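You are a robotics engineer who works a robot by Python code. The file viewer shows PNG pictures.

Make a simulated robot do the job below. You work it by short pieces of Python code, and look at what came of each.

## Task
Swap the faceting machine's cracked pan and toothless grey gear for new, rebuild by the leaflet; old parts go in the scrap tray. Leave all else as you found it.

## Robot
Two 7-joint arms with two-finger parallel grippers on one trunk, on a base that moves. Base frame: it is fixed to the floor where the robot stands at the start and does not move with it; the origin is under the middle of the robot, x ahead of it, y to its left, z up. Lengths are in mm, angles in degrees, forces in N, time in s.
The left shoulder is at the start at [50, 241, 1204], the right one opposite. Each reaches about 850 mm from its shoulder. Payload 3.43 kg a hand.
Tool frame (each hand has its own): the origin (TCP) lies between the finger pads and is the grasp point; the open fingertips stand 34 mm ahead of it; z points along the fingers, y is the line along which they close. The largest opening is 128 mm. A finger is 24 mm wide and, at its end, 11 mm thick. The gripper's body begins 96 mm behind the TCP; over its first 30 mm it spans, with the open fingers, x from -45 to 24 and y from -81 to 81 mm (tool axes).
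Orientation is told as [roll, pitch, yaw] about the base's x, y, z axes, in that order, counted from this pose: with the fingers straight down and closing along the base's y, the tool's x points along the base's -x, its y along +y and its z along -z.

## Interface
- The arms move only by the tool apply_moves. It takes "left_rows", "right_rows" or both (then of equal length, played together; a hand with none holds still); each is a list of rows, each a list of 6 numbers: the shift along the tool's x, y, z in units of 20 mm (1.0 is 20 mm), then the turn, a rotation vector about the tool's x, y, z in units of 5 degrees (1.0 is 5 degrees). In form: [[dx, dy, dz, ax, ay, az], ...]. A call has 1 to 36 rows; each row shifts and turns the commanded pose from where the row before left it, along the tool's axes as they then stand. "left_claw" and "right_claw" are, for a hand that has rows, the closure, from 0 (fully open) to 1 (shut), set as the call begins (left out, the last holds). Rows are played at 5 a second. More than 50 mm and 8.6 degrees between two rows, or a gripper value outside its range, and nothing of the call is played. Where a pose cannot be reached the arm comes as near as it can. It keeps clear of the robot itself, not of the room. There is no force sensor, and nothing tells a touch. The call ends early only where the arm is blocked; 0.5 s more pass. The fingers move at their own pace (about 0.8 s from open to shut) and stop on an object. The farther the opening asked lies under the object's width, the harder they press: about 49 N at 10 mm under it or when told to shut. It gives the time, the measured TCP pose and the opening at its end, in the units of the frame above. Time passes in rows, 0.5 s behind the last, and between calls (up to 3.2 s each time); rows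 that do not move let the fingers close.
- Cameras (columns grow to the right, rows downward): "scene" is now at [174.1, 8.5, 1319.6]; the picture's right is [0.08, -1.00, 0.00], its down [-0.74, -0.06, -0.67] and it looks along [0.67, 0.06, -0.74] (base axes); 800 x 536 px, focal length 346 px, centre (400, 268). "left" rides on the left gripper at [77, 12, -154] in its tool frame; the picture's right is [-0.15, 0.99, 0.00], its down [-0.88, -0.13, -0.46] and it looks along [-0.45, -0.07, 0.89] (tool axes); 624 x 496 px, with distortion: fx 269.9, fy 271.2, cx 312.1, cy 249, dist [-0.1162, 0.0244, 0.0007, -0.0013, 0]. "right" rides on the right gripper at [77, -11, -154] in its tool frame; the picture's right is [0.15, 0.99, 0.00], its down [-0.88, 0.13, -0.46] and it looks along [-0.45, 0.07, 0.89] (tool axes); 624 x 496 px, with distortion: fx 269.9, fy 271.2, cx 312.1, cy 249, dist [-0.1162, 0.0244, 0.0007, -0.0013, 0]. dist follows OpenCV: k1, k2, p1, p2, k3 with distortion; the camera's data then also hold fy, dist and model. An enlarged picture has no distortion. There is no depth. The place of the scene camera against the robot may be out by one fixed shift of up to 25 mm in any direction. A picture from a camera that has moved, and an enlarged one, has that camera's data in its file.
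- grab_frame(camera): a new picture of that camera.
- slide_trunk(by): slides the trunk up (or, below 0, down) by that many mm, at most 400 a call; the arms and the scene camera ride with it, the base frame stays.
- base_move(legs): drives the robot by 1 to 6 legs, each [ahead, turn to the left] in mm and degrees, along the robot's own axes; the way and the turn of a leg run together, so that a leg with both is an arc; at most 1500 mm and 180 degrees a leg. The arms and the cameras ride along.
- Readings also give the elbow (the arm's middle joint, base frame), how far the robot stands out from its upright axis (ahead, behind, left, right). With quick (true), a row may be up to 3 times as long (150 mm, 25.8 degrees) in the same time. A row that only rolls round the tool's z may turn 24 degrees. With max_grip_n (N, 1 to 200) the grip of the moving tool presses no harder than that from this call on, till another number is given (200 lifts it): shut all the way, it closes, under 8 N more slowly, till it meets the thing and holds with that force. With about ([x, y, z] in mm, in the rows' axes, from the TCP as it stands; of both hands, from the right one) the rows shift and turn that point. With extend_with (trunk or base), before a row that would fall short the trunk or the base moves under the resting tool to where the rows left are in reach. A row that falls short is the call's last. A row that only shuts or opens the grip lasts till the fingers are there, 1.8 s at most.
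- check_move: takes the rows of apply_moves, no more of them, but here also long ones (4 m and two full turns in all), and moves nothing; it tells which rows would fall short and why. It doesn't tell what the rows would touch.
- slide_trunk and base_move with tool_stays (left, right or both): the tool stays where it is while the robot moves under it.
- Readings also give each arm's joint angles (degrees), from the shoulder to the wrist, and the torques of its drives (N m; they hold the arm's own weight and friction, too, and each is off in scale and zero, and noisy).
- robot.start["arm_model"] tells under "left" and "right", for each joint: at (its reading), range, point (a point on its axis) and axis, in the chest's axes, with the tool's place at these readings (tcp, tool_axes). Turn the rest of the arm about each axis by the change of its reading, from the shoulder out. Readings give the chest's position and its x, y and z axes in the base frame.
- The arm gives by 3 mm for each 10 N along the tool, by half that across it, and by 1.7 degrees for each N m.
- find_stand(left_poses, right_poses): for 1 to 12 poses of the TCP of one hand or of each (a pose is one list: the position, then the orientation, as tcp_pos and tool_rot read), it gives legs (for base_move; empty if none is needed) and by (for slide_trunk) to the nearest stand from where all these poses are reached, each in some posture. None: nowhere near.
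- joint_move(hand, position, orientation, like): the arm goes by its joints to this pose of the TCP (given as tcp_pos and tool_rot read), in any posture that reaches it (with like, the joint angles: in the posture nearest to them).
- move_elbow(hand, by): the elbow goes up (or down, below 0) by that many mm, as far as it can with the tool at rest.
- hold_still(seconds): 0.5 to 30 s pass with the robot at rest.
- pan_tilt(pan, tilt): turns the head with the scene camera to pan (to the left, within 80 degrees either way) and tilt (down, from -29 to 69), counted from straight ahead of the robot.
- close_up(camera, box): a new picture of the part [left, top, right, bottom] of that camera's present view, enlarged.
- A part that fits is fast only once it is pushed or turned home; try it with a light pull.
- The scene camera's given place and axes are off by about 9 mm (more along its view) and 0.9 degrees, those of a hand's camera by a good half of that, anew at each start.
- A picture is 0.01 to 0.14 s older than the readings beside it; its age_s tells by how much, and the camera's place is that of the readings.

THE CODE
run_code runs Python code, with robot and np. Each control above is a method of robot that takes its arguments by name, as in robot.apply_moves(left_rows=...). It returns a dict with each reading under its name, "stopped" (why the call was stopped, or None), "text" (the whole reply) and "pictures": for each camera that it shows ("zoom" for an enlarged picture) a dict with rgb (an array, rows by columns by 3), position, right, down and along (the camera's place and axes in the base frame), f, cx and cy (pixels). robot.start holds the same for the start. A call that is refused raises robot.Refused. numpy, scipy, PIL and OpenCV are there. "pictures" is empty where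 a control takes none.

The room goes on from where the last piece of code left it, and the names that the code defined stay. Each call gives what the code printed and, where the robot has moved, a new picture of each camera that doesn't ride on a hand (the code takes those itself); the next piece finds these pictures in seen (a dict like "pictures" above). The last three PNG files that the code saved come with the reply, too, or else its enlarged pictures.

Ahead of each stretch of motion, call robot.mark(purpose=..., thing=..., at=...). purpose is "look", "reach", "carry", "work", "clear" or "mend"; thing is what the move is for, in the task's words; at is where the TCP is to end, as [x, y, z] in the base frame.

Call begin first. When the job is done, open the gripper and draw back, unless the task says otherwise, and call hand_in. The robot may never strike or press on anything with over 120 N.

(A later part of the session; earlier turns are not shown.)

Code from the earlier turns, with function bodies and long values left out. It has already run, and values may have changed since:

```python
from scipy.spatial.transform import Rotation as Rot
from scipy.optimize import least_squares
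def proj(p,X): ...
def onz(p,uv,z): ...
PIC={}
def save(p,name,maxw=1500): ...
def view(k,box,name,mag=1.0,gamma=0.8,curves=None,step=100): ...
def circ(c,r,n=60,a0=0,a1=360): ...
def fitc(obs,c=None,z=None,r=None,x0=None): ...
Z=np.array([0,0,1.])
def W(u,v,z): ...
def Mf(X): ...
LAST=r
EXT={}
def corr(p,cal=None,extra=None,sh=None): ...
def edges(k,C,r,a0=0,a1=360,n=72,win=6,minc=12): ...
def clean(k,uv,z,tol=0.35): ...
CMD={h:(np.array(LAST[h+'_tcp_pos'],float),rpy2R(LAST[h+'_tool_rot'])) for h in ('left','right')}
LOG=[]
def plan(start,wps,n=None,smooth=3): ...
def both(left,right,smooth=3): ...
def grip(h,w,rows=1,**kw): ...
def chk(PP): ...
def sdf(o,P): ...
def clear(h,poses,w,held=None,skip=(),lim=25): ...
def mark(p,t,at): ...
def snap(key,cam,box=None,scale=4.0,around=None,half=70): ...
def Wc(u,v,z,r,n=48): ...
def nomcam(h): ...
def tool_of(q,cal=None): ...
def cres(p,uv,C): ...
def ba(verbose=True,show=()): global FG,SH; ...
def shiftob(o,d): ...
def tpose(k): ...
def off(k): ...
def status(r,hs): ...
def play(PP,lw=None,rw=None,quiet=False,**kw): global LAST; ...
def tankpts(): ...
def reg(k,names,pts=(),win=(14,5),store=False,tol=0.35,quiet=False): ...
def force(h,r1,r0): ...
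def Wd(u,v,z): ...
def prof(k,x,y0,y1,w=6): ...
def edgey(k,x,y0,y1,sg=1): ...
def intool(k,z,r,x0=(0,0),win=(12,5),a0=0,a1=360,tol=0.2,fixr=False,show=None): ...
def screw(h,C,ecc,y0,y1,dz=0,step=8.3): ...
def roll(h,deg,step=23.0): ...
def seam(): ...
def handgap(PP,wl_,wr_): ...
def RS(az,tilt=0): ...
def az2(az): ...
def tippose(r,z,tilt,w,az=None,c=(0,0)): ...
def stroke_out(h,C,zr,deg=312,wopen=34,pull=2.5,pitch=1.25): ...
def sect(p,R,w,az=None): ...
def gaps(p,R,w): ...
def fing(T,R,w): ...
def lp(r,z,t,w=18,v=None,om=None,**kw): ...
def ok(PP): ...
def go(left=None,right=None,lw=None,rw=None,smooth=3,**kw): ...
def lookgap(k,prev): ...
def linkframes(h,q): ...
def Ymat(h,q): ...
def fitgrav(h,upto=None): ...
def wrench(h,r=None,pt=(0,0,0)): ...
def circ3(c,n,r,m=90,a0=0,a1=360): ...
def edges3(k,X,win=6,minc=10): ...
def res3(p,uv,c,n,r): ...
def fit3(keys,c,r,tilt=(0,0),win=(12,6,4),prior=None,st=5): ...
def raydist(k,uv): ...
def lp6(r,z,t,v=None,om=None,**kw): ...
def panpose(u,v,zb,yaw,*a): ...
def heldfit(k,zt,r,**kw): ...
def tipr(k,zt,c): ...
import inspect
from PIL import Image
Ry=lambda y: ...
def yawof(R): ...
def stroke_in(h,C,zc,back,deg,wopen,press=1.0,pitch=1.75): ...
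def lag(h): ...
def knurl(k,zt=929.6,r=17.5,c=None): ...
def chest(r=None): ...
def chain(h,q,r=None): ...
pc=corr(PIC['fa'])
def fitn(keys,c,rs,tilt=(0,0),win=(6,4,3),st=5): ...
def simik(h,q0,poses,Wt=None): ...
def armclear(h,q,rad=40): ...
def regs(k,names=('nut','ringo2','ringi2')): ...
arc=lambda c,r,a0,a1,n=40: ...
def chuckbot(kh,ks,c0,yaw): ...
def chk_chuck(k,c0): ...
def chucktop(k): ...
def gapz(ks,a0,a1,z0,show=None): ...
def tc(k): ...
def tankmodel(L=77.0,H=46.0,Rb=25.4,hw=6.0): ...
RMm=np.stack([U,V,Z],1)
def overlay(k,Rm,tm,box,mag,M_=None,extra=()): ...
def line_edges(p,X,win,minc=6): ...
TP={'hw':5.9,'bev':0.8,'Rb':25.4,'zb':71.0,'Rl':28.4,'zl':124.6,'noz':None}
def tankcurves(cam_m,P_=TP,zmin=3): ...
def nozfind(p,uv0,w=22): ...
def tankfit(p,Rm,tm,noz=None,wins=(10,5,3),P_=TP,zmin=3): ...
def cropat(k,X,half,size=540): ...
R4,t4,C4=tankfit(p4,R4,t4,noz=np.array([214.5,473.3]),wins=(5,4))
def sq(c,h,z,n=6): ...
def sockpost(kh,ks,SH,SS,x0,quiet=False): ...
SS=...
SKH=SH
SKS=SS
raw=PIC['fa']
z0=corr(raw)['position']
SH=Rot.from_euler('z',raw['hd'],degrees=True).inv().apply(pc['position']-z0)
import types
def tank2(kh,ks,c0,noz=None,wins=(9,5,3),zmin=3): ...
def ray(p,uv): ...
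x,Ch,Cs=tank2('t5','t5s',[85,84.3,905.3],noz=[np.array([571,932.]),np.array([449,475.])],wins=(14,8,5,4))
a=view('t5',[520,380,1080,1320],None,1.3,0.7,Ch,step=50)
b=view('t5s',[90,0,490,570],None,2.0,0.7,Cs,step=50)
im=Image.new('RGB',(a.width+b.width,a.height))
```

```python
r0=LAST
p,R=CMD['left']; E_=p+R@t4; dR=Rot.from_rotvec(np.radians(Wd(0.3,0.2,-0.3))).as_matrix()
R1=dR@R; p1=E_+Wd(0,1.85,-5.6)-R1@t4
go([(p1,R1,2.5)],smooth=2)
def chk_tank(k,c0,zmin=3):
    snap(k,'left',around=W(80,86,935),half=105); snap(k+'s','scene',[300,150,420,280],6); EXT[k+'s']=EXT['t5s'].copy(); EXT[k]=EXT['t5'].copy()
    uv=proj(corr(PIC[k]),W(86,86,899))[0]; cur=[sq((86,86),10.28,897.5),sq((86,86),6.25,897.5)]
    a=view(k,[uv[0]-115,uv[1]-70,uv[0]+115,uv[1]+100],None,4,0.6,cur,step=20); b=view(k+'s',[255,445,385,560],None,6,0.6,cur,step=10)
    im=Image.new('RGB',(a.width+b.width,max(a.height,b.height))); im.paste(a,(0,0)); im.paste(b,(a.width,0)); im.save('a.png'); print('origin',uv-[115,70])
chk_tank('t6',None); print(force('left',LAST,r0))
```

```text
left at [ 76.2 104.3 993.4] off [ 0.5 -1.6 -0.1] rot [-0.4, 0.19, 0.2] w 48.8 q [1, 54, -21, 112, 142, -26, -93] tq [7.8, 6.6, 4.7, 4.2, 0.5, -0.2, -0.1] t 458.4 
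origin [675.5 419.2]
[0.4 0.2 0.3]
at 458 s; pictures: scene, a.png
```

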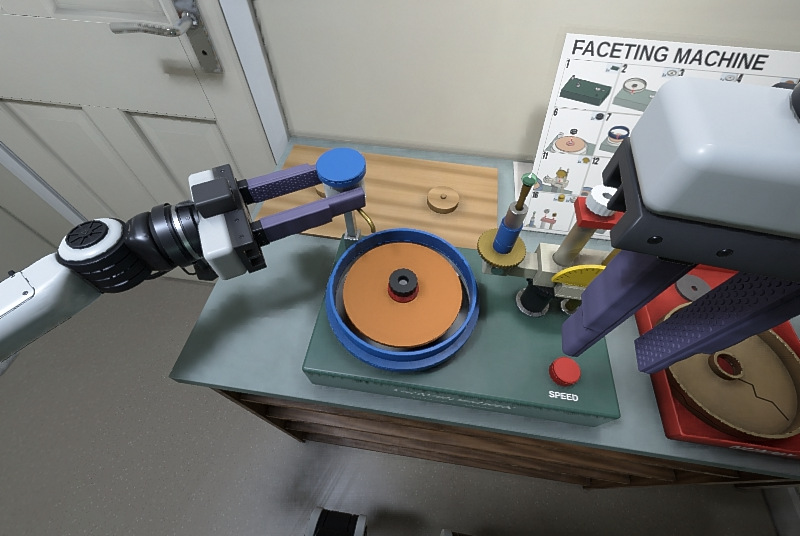

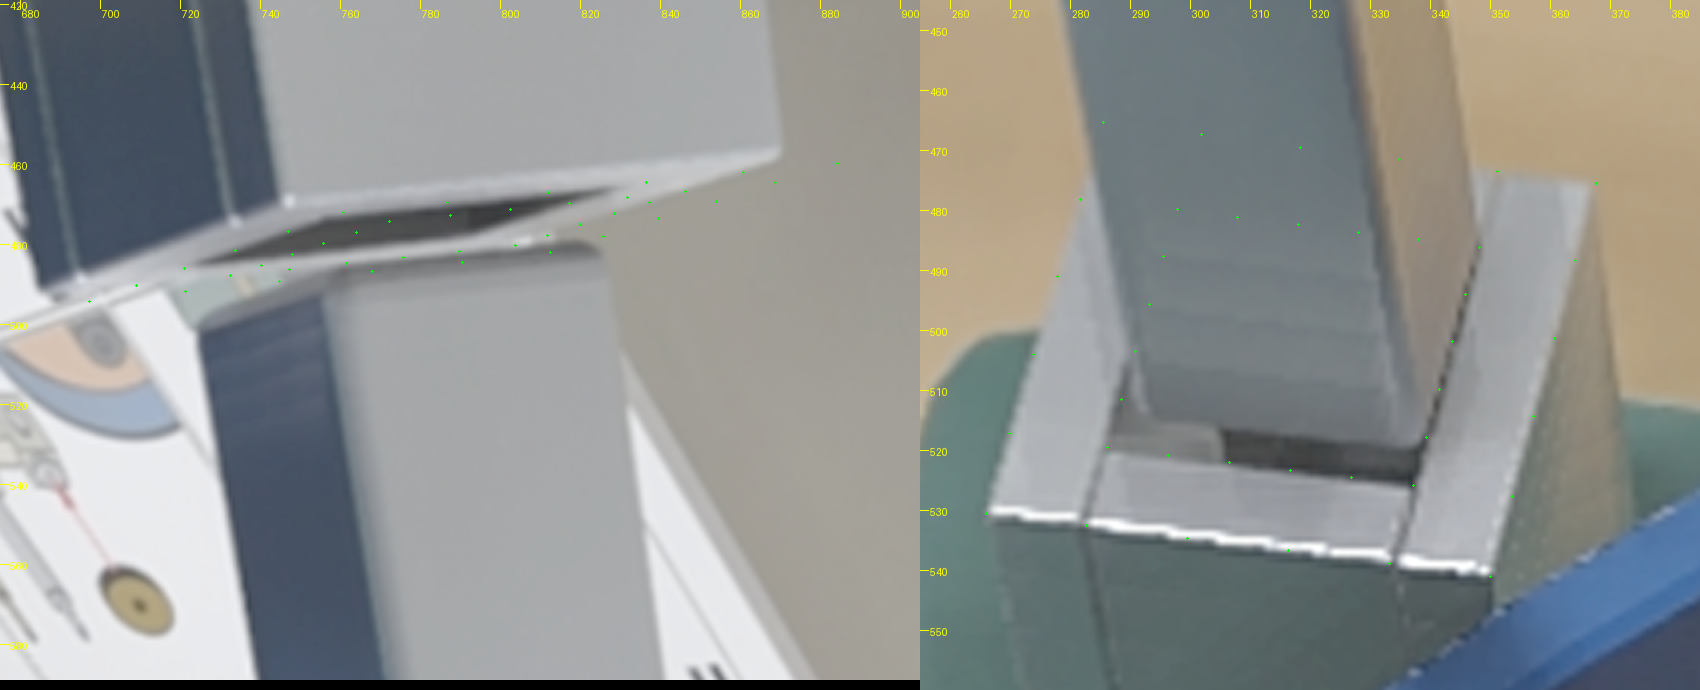

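```python
SKH={('o',-1,-1):(685,492),('o',-1,1):(745.5,468.8),('o',1,1):(870.8,456.8),('i',-1,-1):(721.3,485.8),('i',-1,1):(758.8,473),('i',1,1):(833,465),('i',1,-1):(792,478.5)}
SKS={('o',-1,1):(266.3,530),('o',-1,-1):(350.7,540.3),('o',1,-1):(367,475),('i',-1,1):(286,520),('i',-1,-1):(337,526.3)}
sockpost('t6','t6s',SKH,SKS,None); off('t6')
x,Ch,Cs=tank2('t6','t6s',[86,85.3,900.5],wins=(12,8,5,4),zmin=5)
a=view('t6',[490,380,1050,1320],None,1.3,0.7,Ch,step=50); b=view('t6s',[90,0,490,570],None,2.0,0.7,Cs,step=50)
im=Image.new('RGB',(a.width+b.width,a.height)); im.paste(a,(0,0)); im.paste(b,(a.width,0)); im.save('a.png')
```

```text
socket [-0.32, -0.21, 0.2, 0.02, 0.0, -0.05, -0.03, -0.02, -0.02, 10.27, 6.22] 1.6
t6 tool [ 73.8 104.1 994.1] minus cmd [-1.9 -1.8  0.6] rot [-0.49, 0.09, 0.05]
post end [85.73, 85.12, 901.25] rot about u,v,z [-0.56, 0.01, 2.13] {'hp1': (14, 0.1), 'hb1': (5, 2.4), 'hp-1': (14, -0.3), 'hb-1': (5, -0.7), 'hbot': (20, -0.0), 'hlid': (20, -0.5), 'hbot2': (4, -2.0), 'hbot3': (6, 1.4), 'hcorner': (8, 1.5), 'sp1': (9, 0.1), 'sp-1': (10, 0.3), 'slid': (15, -0.6), 'scorner': (10, -0.3)}
at 458 s; pictures: a.png
```

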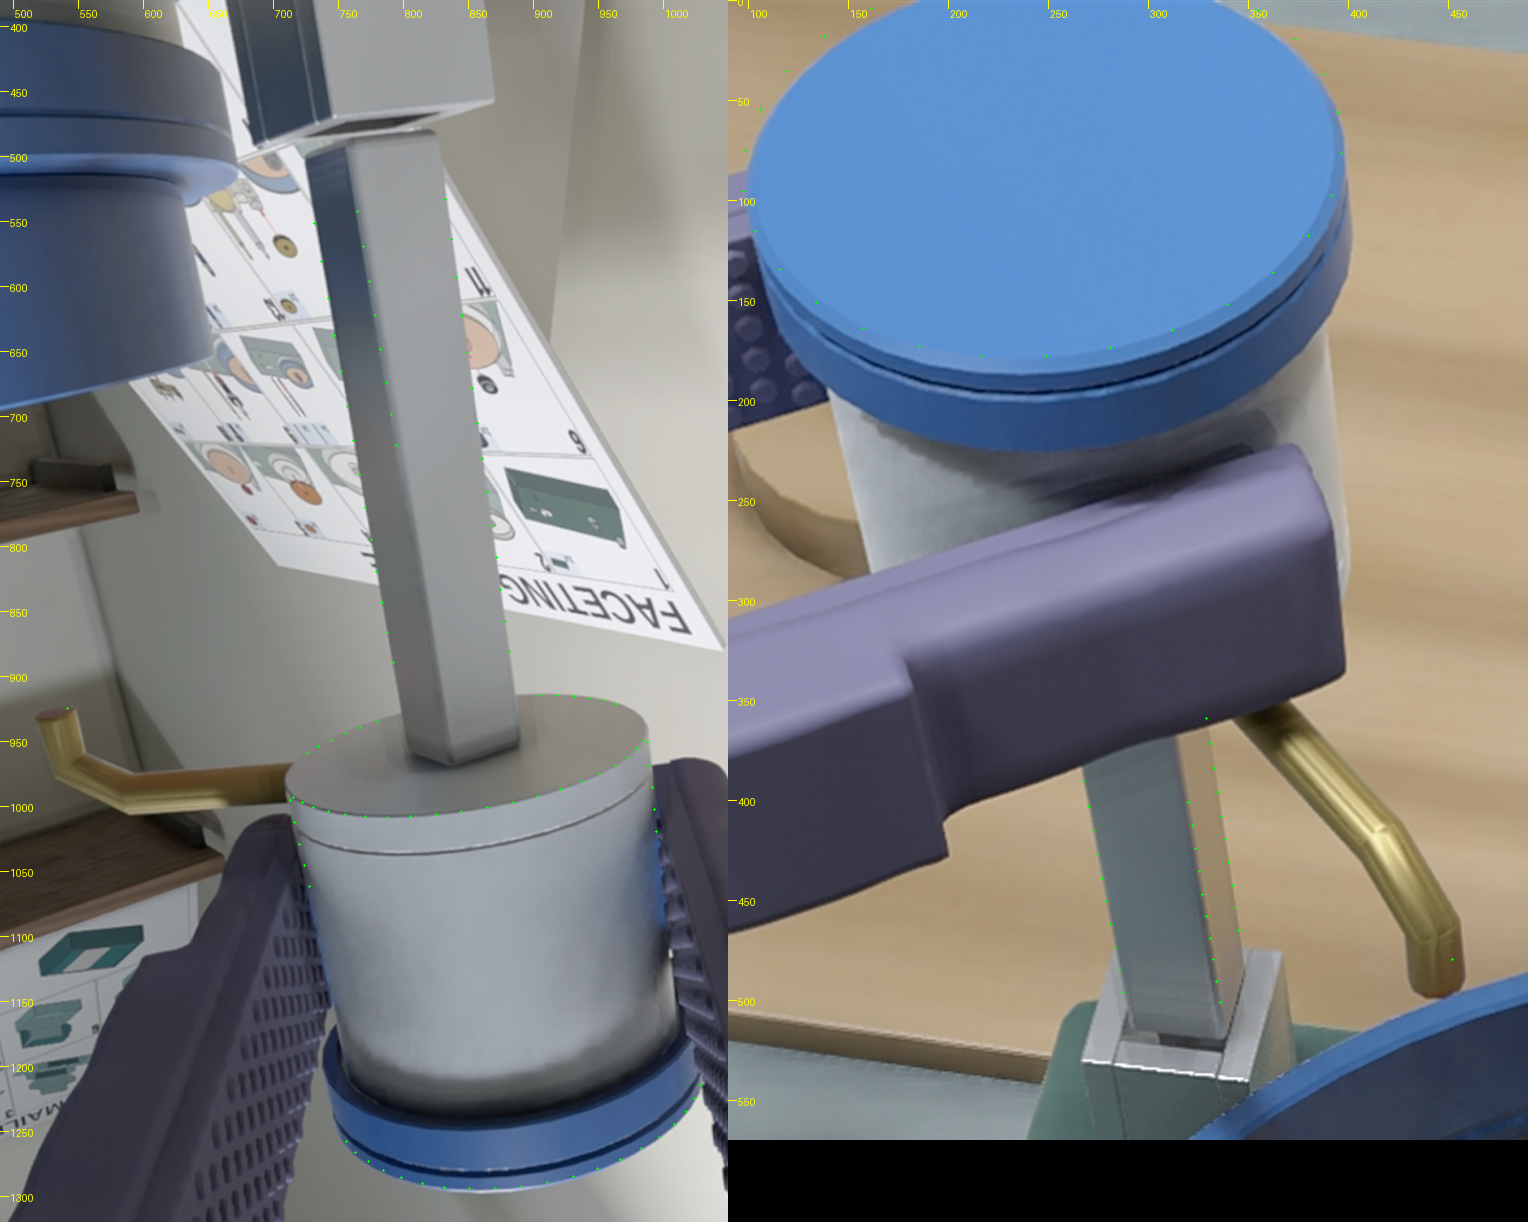

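```python
r0=LAST
p,R=CMD['left']; p2=p+Wd(0.25,0.8,0)
go([(p2-0.7*Z,R,1),(p2-7*Z,R,2)],smooth=2)
chk_tank('t7',None); print(force('left',LAST,r0))
```

```text
left at [ 75.9 105.  987.2] off [ 0.  -1.8  0.7] rot [-0.41, 0.08, 0.1] w 48.8 q [1, 53, -20, 111, 142, -27, -94] tq [7.9, 6.5, 4.3, 4.3, 0.5, 0.0, -0.1] t 459.9 
origin [664.3 453.1]
[-0.9  1.4  0.4]
at 460 s; pictures: scene, a.png
```

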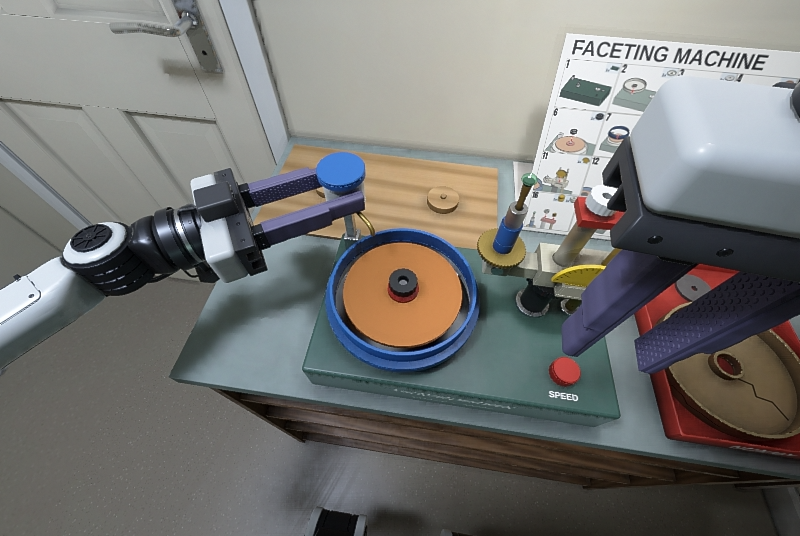

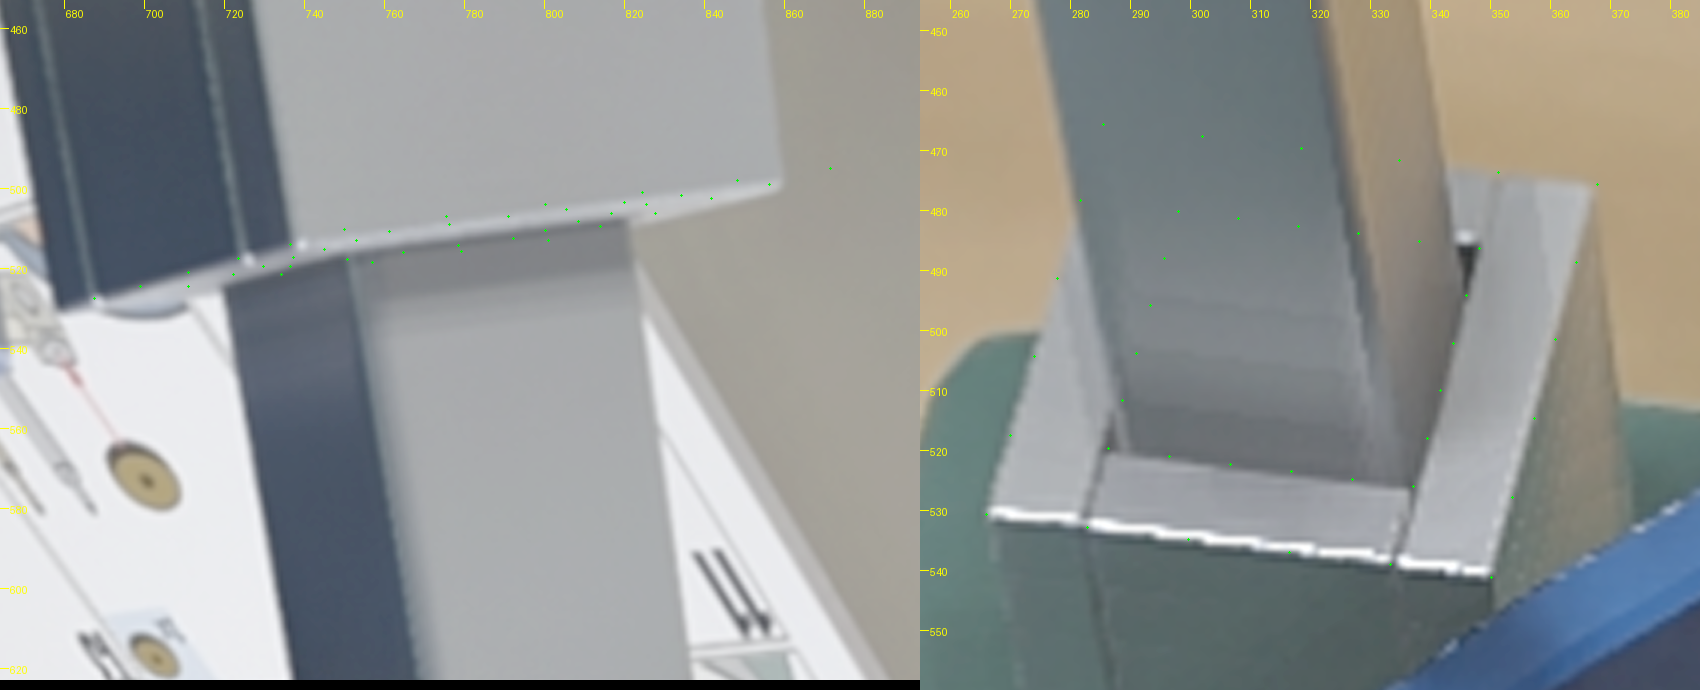

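```python
p,R=CMD['left']; p3=p.copy(); p3[2]=962.3
mark('work','drip tank',p3)
go([(p3+6*Z,R,4.5),(p3,R,2.2)],smooth=2)
print(force('left',LAST,r0))
snap('t8','left',around=W(80,86,935),half=105); snap('t8s','scene',[300,150,420,280],6); snap('t8w','scene',[320,200,555,385],4)
EXT['t8w']=EXT['sn'].copy(); reg('t8w',['nut','ringo2','ringi2'],win=(6,3),tol=0.5); EXT['t8s']=EXT['t8w'].copy()
c,rr,er=fitc([('t8s',clean('t8s',edges('t8s',W(86,86,995.6),28.4,win=7),995.6,0.3))],z=995.6); print('lid',Mf(c),rr,er)
view('t8s',[0,0,800,780],'b.png',1.1,0.8,[circ(W(86,86.1,995.6),28.42)])
def cropk(k,half=75,size=640):
    T,R_=PIC[k]['tool']; q=tc(k); X=np.array([45,0,20.]); uv=proj(q,X)[0]; h=half*q['f']/((X-q['position'])@q['along']); PIC['_t']=q
    return view('_t',[uv[0]-h,uv[1]-h*1.2,uv[0]+h,uv[1]+h],None,size/2/h,0.8)
a=cropk('l4'); b=cropk('t8'); im=Image.new('RGB',(a.width+b.width,a.height)); im.paste(a,(0,0)); im.paste(b,(a.width,0)); im.save('a.png')
```

```text
left at [ 75.7 104.2 962.7] off [-0.2 -2.5  0.4] rot [-0.3, 0.1, 0.1] w 48.8 q [-1, 50, -20, 108, 141, -30, -96] tq [6.1, 7.2, 3.9, 2.6, 0.1, 0.2, -0.2] t 461.7 
[ 0.4 -1.5  3.6]
t8w ext [-0.35, 0.06, -0.36, 0.01, -0.02, 0.0] {'nut': (68, 0.77), 'ringo2': (72, 0.51), 'ringi2': (70, 0.89)}
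lid [ 85.9  87.2 995.6] 28.44 0.1
at 462 s; pictures: scene, b.png, a.png
```

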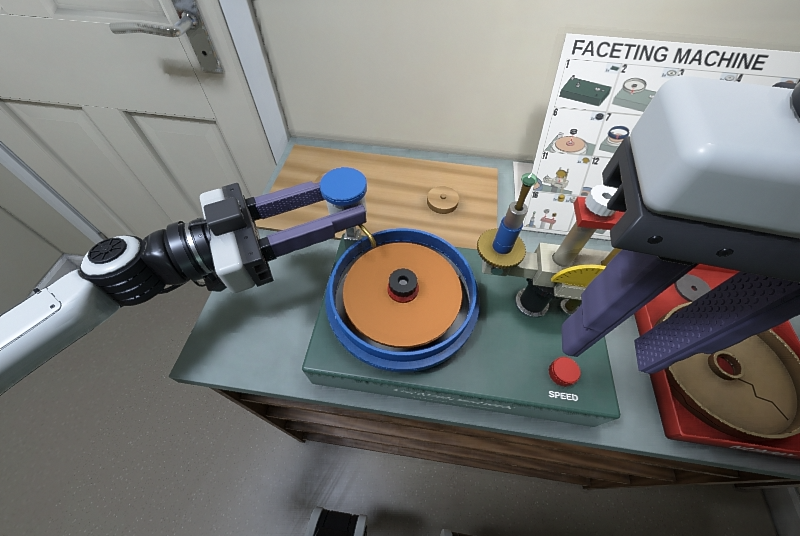

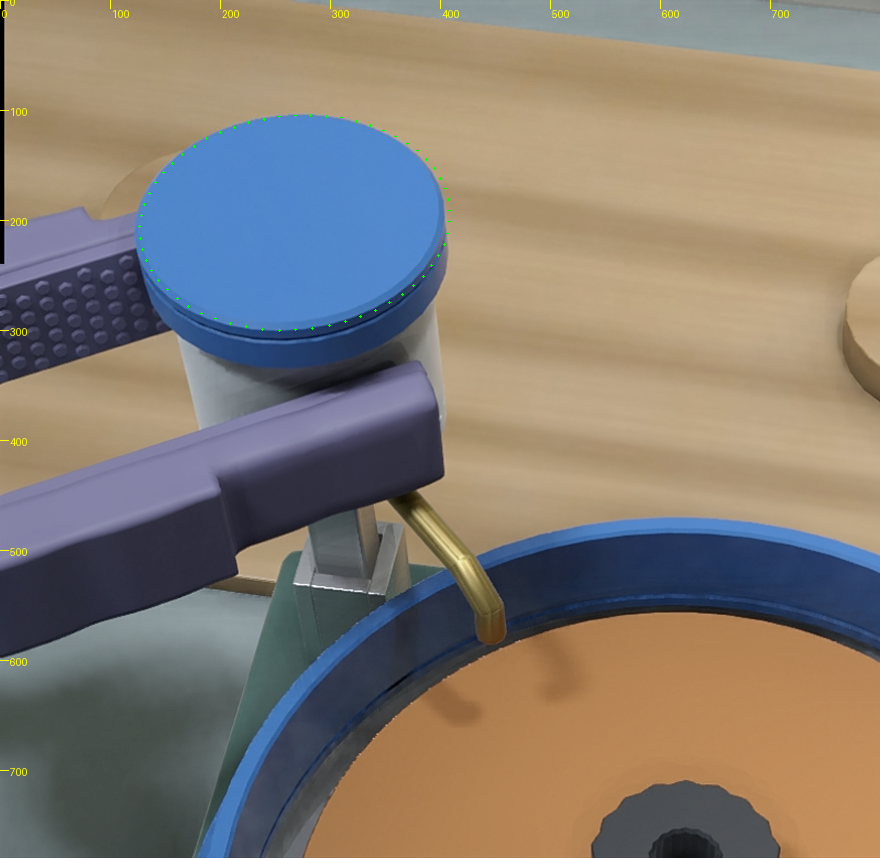

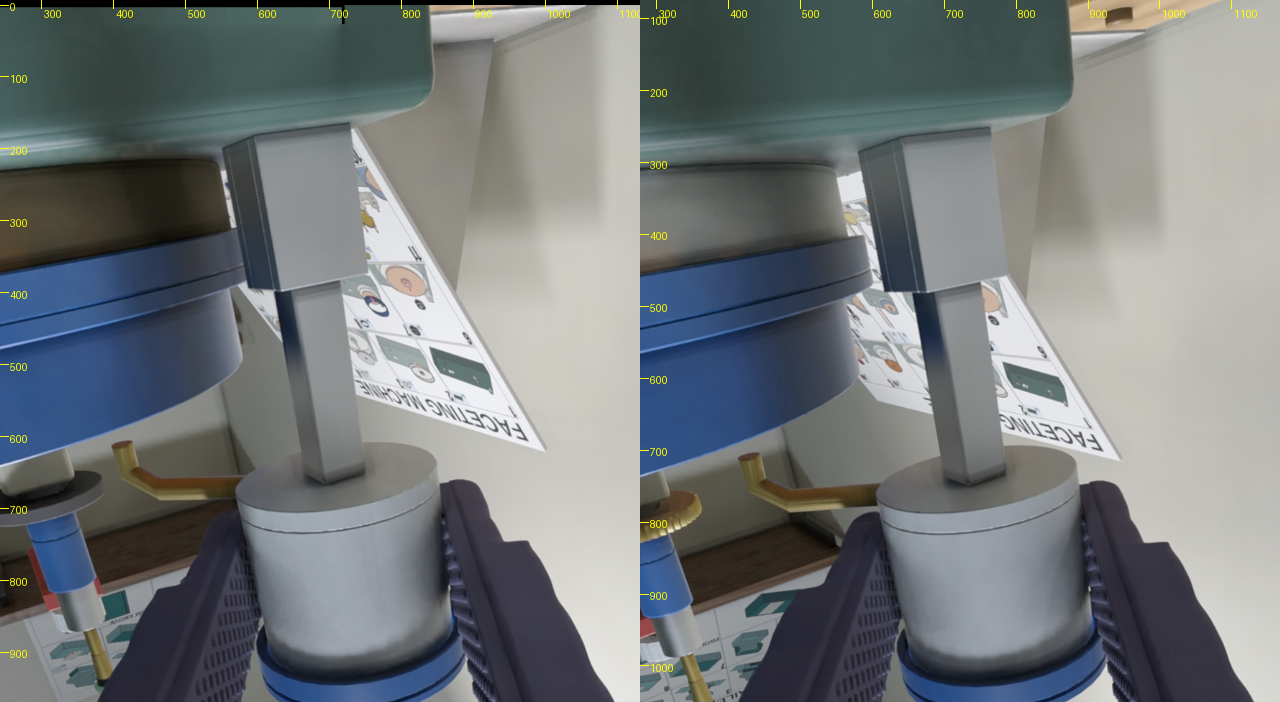

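```python
for c_,r_ in LOG:
    t=r_['time_s']
    if 20<t<25 or 102<t<112 or 119<t<124 or 178<t<186 or 204<t<288:
        out=[]
        for h in ('left','right'):
            m=Mf(c_[h][0]); 
            if np.hypot(m[0],m[1])<150:
                try: F=wrench(h,r_)[0].round(1).tolist()
                except Exception as e: F=None
                out.append((h,m.tolist(),round(r_[h+'_tcp_pos'][2]-m[2],1),r_[h+'_width'],F))
        if out: print(t,out)
```

```text
20.5 [('left', [77.12061805390562, 106.56132203887478, 963.9149568600266], np.float64(1.8), 72.1, [-0.2, 0.4, -0.0]), ('right', [-21.725097491110372, -46.281372392060334, 1255.4], np.float64(0.0), 128.0, [0.2, 0.3, -0.5])]
21.8 [('left', [77.12061805390562, 106.56132203887478, 963.9149568600266], np.float64(2.0), 49.0, [0.4, -0.4, -0.0]), ('right', [-21.725097491110372, -46.281372392060334, 1255.4], np.float64(0.0), 128.0, [0.2, 0.1, 0.1])]
23.1 [('left', [77.12061805390562, 106.56132203887478, 973.9149568600266], np.float64(1.4), 49.0, [1.5, -2.9, -1.2]), ('right', [-21.725097491110372, -46.281372392060334, 1255.4], np.float64(-0.1), 128.0, [0.2, 0.2, 0.1])]
24.4 [('left', [77.12061805390562, 106.56132203887478, 1005.9149568600266], np.float64(0.9), 49.0, [0.5, -0.2, -0.7]), ('right', [-21.725097491110372, -46.281372392060334, 1255.4], np.float64(-0.1), 128.0, [0.2, 0.2, 0.2])]
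106.0 [('left', [26.69999999999999, -69.14612308936577, 966.3666620204132], np.float64(1.4), 32.3, [-2.4, 0.5, 1.6]), ('right', [25.599999999999948, -107.00000000000001, 1032.9], np.float64(-2.1), 66.2, [-0.3, 0.0, 0.6])]
107.0 [('left', [26.69999999999999, -69.14612308936577, 966.3666620204132], np.float64(1.4), 32.3, [-2.4, -0.1, 1.5]), ('right', [27.199999999999953, -106.4, 1010.4000000000001], np.float64(-0.9), 66.2, [-0.2, 0.0, 0.3])]
108.3 [('left', [26.69999999999999, -69.14612308936577, 966.3666620204132], np.float64(1.4), 32.3, [-2.7, 0.4, 1.8]), ('right', [27.199999999999953, -106.4, 1010.4000000000001], np.float64(-1.2), 52.7, [0.2, 0.4, -1.1])]
109.2 [('left', [26.69999999999999, -69.14612308936577, 966.3666620204132], np.float64(1.4), 32.3, [-2.5, 0.2, 1.6]), ('right', [27.199999999999953, -106.4, 1016.4000000000001], np.float64(-2.1), 52.7, [0.4, 0.6, -1.9])]
120.4 [('left', [0.8274206836735593, 90.00306529532078, 941.5290795289328], np.float64(1.2), 16.4, [-0.2, 0.1, 0.4])]
121.1 [('left', [0.8274206836735593, 90.00306529532078, 941.5290795289328], np.float64(1.2), 4.2, [-0.0, -0.2, -0.3])]
122.4 [('left', [0.8274206836735593, 90.00306529532078, 948.5290795289328], np.float64(1.9), 4.2, [0.4, 0.3, -1.9])]
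180.7 [('left', [-60.915066404869044, 133.00503492879588, 945.1510221306602], np.float64(0.8), 26.0, [-0.0, -0.0, -0.6]), ('right', [0.8000000000000117, -0.1999999999999903, 955.5], np.float64(-2.1), 50.0, [-0.1, -0.2, 0.6])]
182.1 [('left', [-60.915066404869044, 133.00503492879588, 945.1510221306602], np.float64(0.7), 26.0, [-0.4, 0.9, 0.3]), ('right', [1.2999999999999665, -0.5000000000000153, 943.5], np.float64(-2.7), 50.0, [-0.2, -0.2, 0.2])]
183.3 [('left', [-60.915066404869044, 133.00503492879588, 945.1510221306602], np.float64(0.7), 26.0, [-0.1, 0.5, 0.3]), ('right', [1.2999999999999665, -0.5000000000000153, 943.5], np.float64(-2.9), 37.8, [-0.0, 0.2, -0.5])]
184.6 [('left', [-60.915066404869044, 133.00503492879588, 945.1510221306602], np.float64(0.7), 26.0, [-0.4, 1.0, 0.6]), ('right', [1.2999999999999665, -0.5000000000000153, 961.5], np.float64(-1.1), 37.8, [0.0, 0.3, -1.1])]
219.6 [('left', [0.2999999999999525, 0.9999999999999939, 961.2999999999998], np.float64(1.6), 108.1, [0.0, 0.0, -0.2])]
221.4 [('left', [0.6004361099395781, 1.9705031043468355, 926.5274128465356], np.float64(1.0), 108.1, [-0.3, -0.0, 0.8])]
222.7 [('left', [0.6004361099395781, 1.9705031043468355, 926.5274128465356], np.float64(0.9), 94.9, [0.0, -0.3, -0.5])]
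223.8 [('left', [0.6004361099395781, 1.9705031043468355, 934.5274128465356], np.float64(0.4), 94.9, [0.2, -0.3, -2.2])]
234.7 [('right', [0.6000000000000004, -0.6999999999999756, 952.9], np.float64(-3.3), 52.0, [-0.4, 0.1, -0.5])]
236.6 [('right', [1.3000000000000107, -0.6999999999999716, 912.4], np.float64(-2.3), 52.0, [0.0, 0.2, -0.3])]
237.7 [('right', [1.3000000000000107, -0.6999999999999716, 912.4], np.float64(-2.4), 37.9, [-0.4, -0.3, 0.4])]
238.8 [('right', [1.3000000000000107, -0.6999999999999716, 919.4], np.float64(-2.2), 37.9, [0.3, 0.4, -3.1])]
259.6 [('left', [-5.259251817254436, 10.017939644471898, 970.7340192197693], np.float64(0.3), 38.2, [-0.5, -0.1, -1.6])]
261.5 [('left', [-4.059251817254427, 6.317939644471896, 936.7340192197693], np.float64(1.4), 38.2, [-0.1, 0.1, -1.8])]
262.9 [('left', [-4.059251817254427, 6.317939644471896, 926.7340192197693], np.float64(-0.3), 38.2, [-0.3, 0.1, -1.5])]
264.3 [('left', [-4.059251817254427, 6.317939644471896, 905.7340192197693], np.float64(5.6), 38.2, [-1.8, 1.9, 10.0])]
265.1 [('left', [-4.059251817254427, 6.317939644471896, 910.2340192197693], np.float64(-0.1), 54.1, [-0.2, 0.1, 0.8])]
276.0 [('left', [0.6004361099395781, 1.9705031043468355, 959.0274128465356], np.float64(0.1), 95.1, [-0.4, 0.0, -0.5])]
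277.3 [('left', [0.6004361099396208, 2.270503104346813, 945.0274128465356], np.float64(0.9), 95.1, [0.2, -0.3, -1.9])]
278.7 [('left', [0.6004361099396208, 2.270503104346813, 924.5274128465356], np.float64(2.8), 95.1, [-0.9, 0.2, 4.3])]
279.4 [('left', [0.6004361099396208, 2.270503104346813, 926.5274128465356], np.float64(0.8), 108.1, [0.0, 0.0, 0.2])]
281.3 [('left', [0.20190173446251666, 53.862797419509, 1005.3819738643942], np.float64(1.5), 108.1, [-0.2, -0.9, -0.6])]
at 462 s; pictures: none, as the robot has not moved
```

```python
p,R=CMD['left']
def tankz(k):
    snap(k,'scene',[300,150,420,280],6); EXT[k]=EXT['t8w'].copy()
    c,rr,er=fitc([(k,clean(k,edges(k,W(86,87,995.6),28.4,win=9),995.6,0.3))],z=995.6); return Mf(c).round(2).tolist(),rr
def rd(tag): print(tag,'cmd',round(CMD['left'][0][2],1),'z',LAST['left_tcp_pos'][2],'F',force('left',LAST,r0).round(1),wrench('left')[0].round(1),tankz('tz'),LAST['chest position'][2])
rd('now')
play({'left':[(p-1.5*Z,R),(p-3*Z,R)]},quiet=True); rd('press')
play({'left':[(p-0.5*Z,R),(p+1.8*Z,R)]},quiet=True); rd('pull')
```

```text
now cmd 962.3 z 962.7 F [ 0.4 -1.5  3.6] [ 0.3 -2.1  3.3] ([85.92, 87.18, 995.6], 28.44) 1204.1
press cmd 959.3 z 962.6 F [ 0.6 -1.2  8.8] [ 0.1 -1.7  8.4] ([85.43, 87.07, 995.6], 28.49) 1204.0
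pull cmd 964.1 z 962.8 F [ 0.8 -1.6  0.1] [-1.  -0.8  0.8] ([86.13, 87.13, 995.6], 28.44) 1204.3
at 463 s; pictures: scene, 1620_zoom.png, 1622_zoom.png, 1623_zoom.png
```

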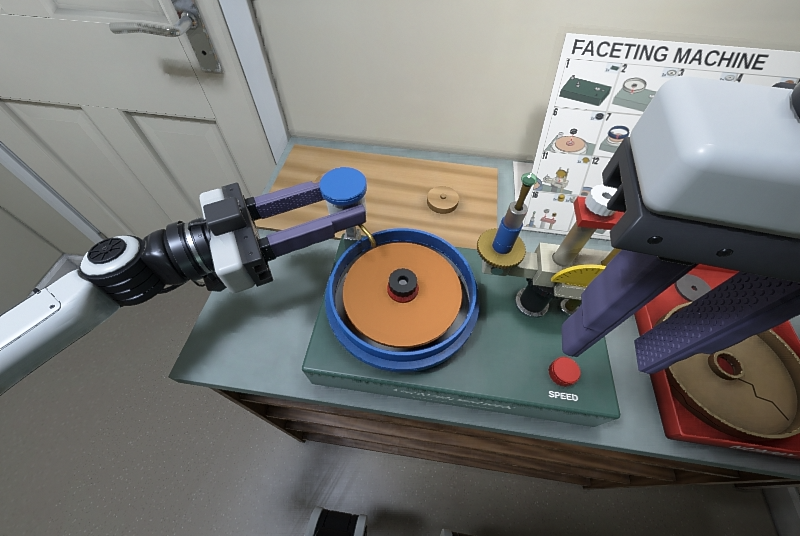

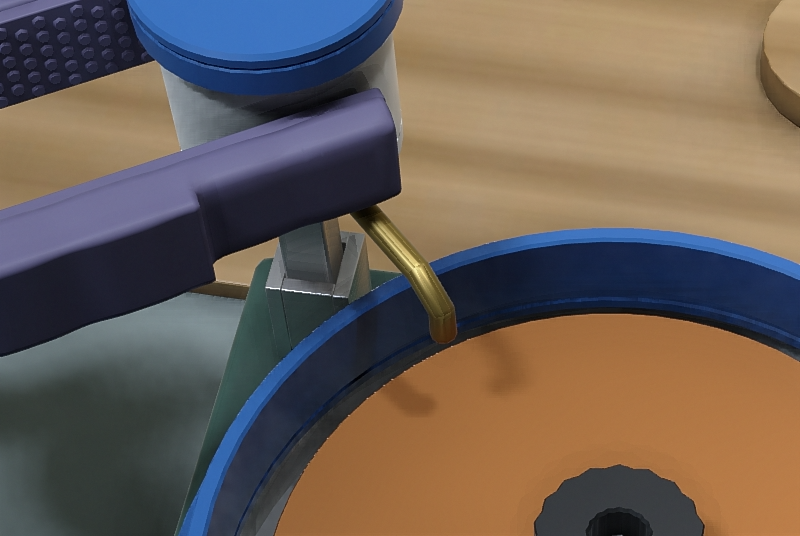

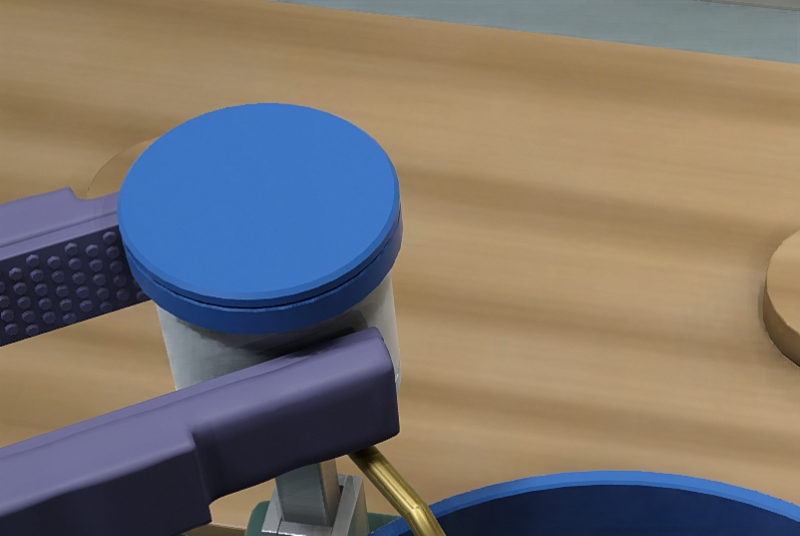

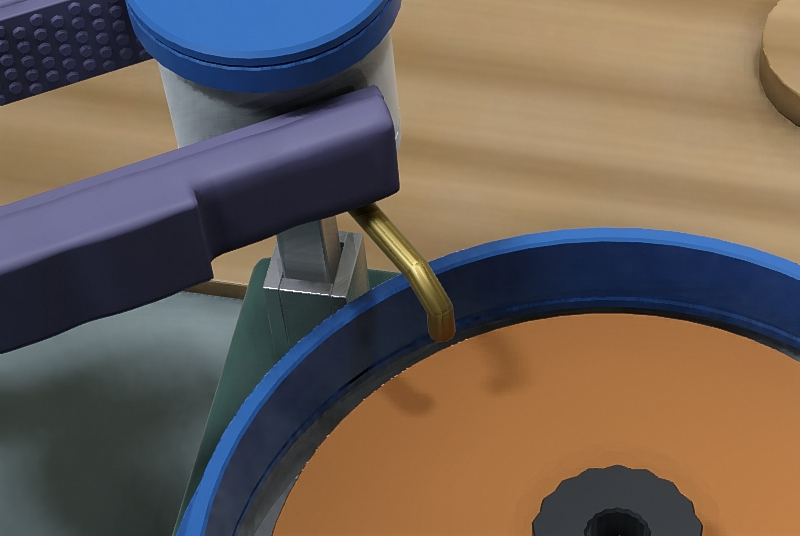

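```python
play({'left':[(p+3.5*Z,R),(p+5*Z,R)]},quiet=True); rd('pull2'); save(PIC['tz'],'a.png')
```

```text
pull2 cmd 967.3 z 968.2 F [ 0.1 -1.6 -0.8] [ 0.3 -2.4 -1.2] ([87.65, 87.45, 995.6], 29.33) 1204.5
at 464 s; pictures: scene, a.png
```

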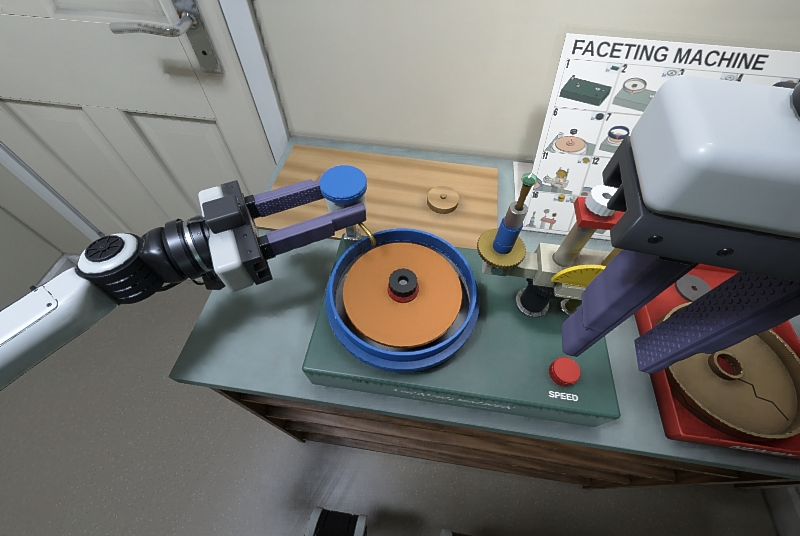

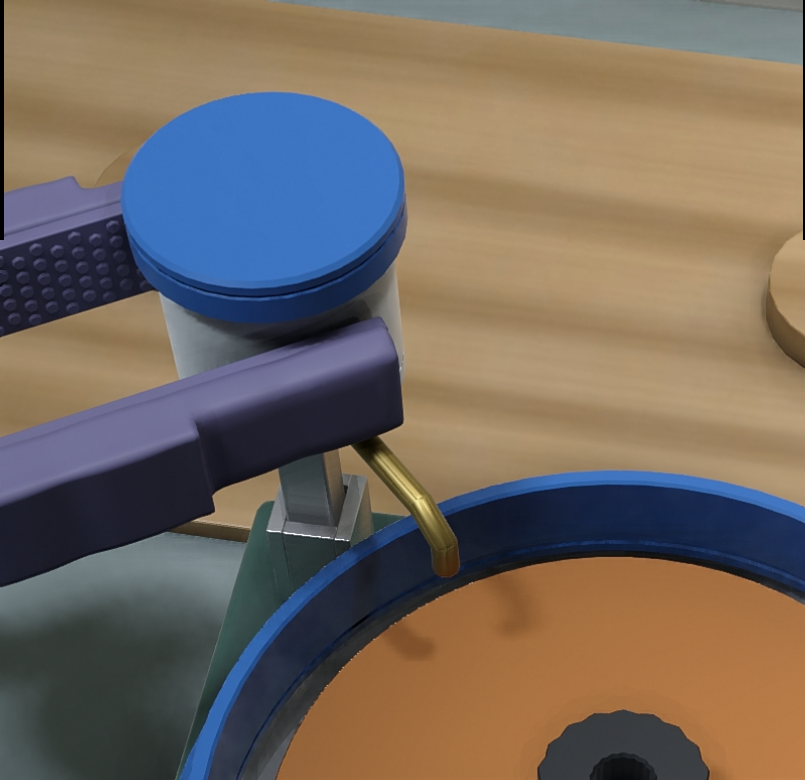

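```python
top=p.copy(); top[2]=1001; ent=p.copy(); ent[2]=986.5
mark('work','drip tank',ent)
PPa=plan(CMD['left'],[(top,R,9)],smooth=2); PPb=plan((top,R),[(ent+6*Z,R,4),(ent,R,2.2)],smooth=2)
ok({'left':PPa+PPb}); play({'left':PPa+PPb}); print(force('left',LAST,r0))
chk_tank('t9',None)
```

```text
left at [ 75.4 104.6 986.7] off [-0.5 -2.1  0.2] rot [-0.28, 0.3, 0.1] w 48.8 q [0, 52, -19, 111, 140, -28, -92] tq [7.9, 7.0, 4.4, 3.5, 0.3, 0.1, -0.2] t 466.1 
[-1.  -0.3  1. ]
origin [669.6 457.4]
at 466 s; pictures: scene, a.png
```

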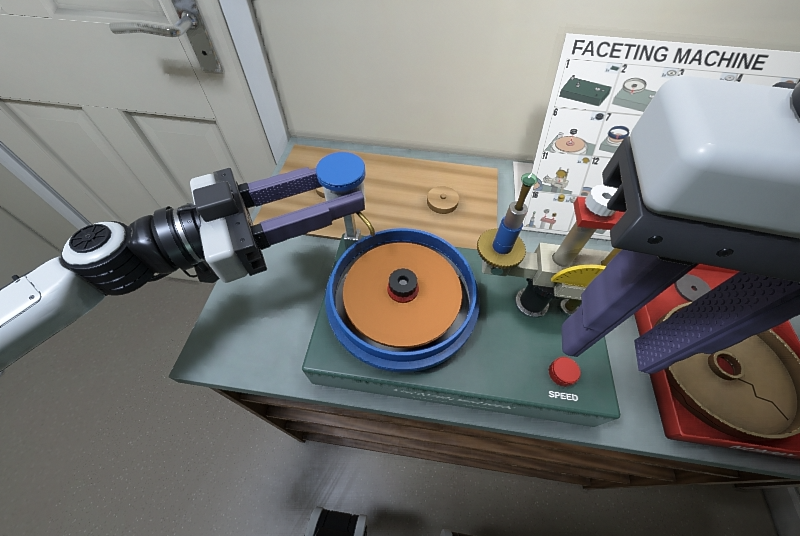

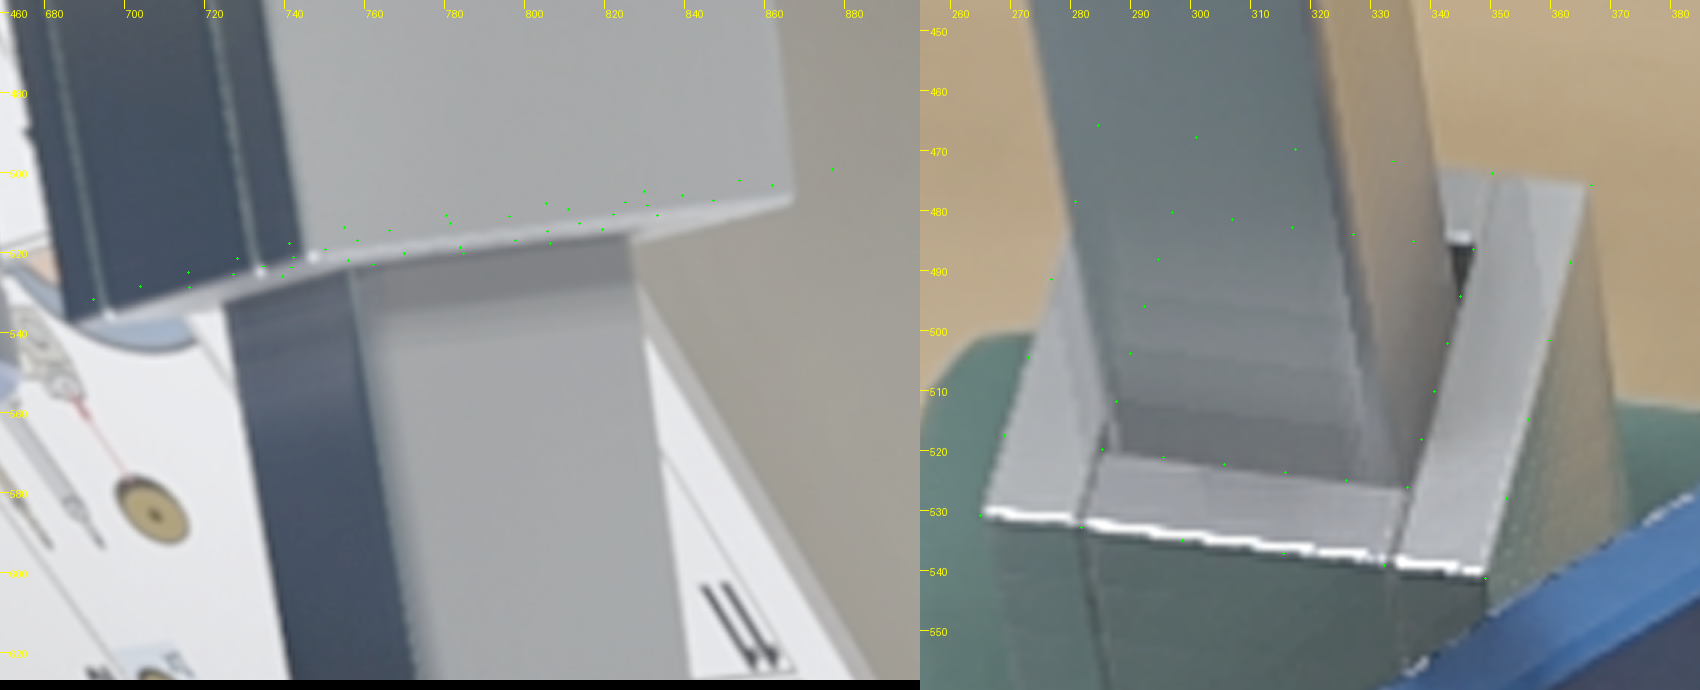

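```python
pp=p+Wd(0,-0.6,0); pp[2]=950.5
mark('work','drip tank',p)
go([(pp+14*Z,R,5),(pp,R,3)],smooth=2)
rd('firm'); save(PIC['tz'],'a.png')
```

```text
chest [191.7, 294.0, 1202.5]
left at [ 75.7 104.8 964. ] off [-0.2 -1.3 13.5] rot [-0.6, -0.47, -0.0] w 48.8 q [-1, 48, -19, 107, 140, -31, -97] tq [-1.6, 7.7, -2.7, -3.4, -2.1, 0.7, -0.2] t 468.4 
firm cmd 950.5 z 964.0 F [-1.6  2.9 22.7] [-2.1  2.2 22.1] ([84.68, 87.56, 995.6], 28.63) 1202.5
at 468 s; pictures: scene, a.png
```

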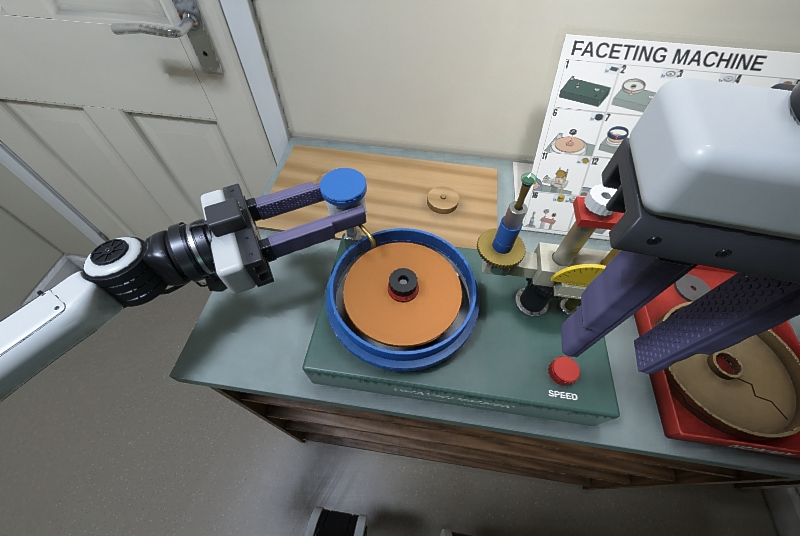

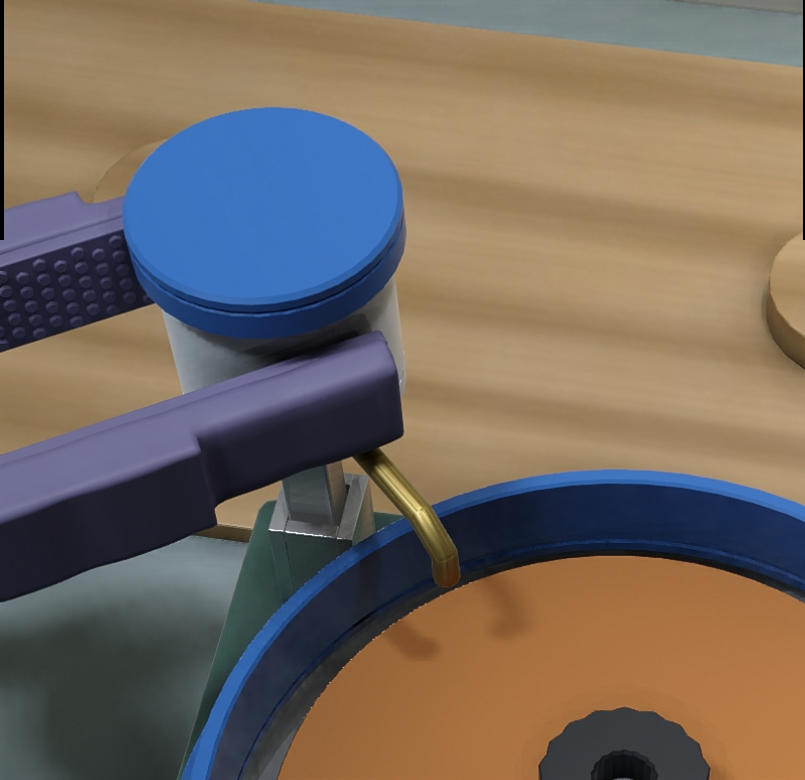

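```python
snap('ta','left',[270,120,370,260],6)
q=pp.copy(); q[2]=966.3
go([(q-3*Z,R,5),(q,R,1.5)],smooth=2)
rd('pull3')
snap('tb','left',[270,120,370,260],6)
a=Image.fromarray(PIC['ta']['rgb']); b=Image.fromarray(PIC['tb']['rgb']); im=Image.new('RGB',(a.width+b.width,a.height)); im.paste(a,(0,0)); im.paste(b,(a.width,0)); im.save('a.png')
```

```text
chest [195.0, 295.0, 1202.6]
left at [ 76.1 104.8 966.4] off [ 0.2 -1.3  0.1] rot [-0.05, 0.23, 0.1] w 48.8 q [-1, 50, -20, 109, 139, -30, -95] tq [7.9, 7.2, 4.3, 4.8, 0.6, 0.1, -0.0] t 469.8 
pull3 cmd 966.3 z 966.4 F [ 1.8 -0.8 -0.7] [-0.1 -0.4 -0.5] ([88.24, 87.36, 995.6], 28.61) 1202.6
at 470 s; pictures: scene, a.png
```

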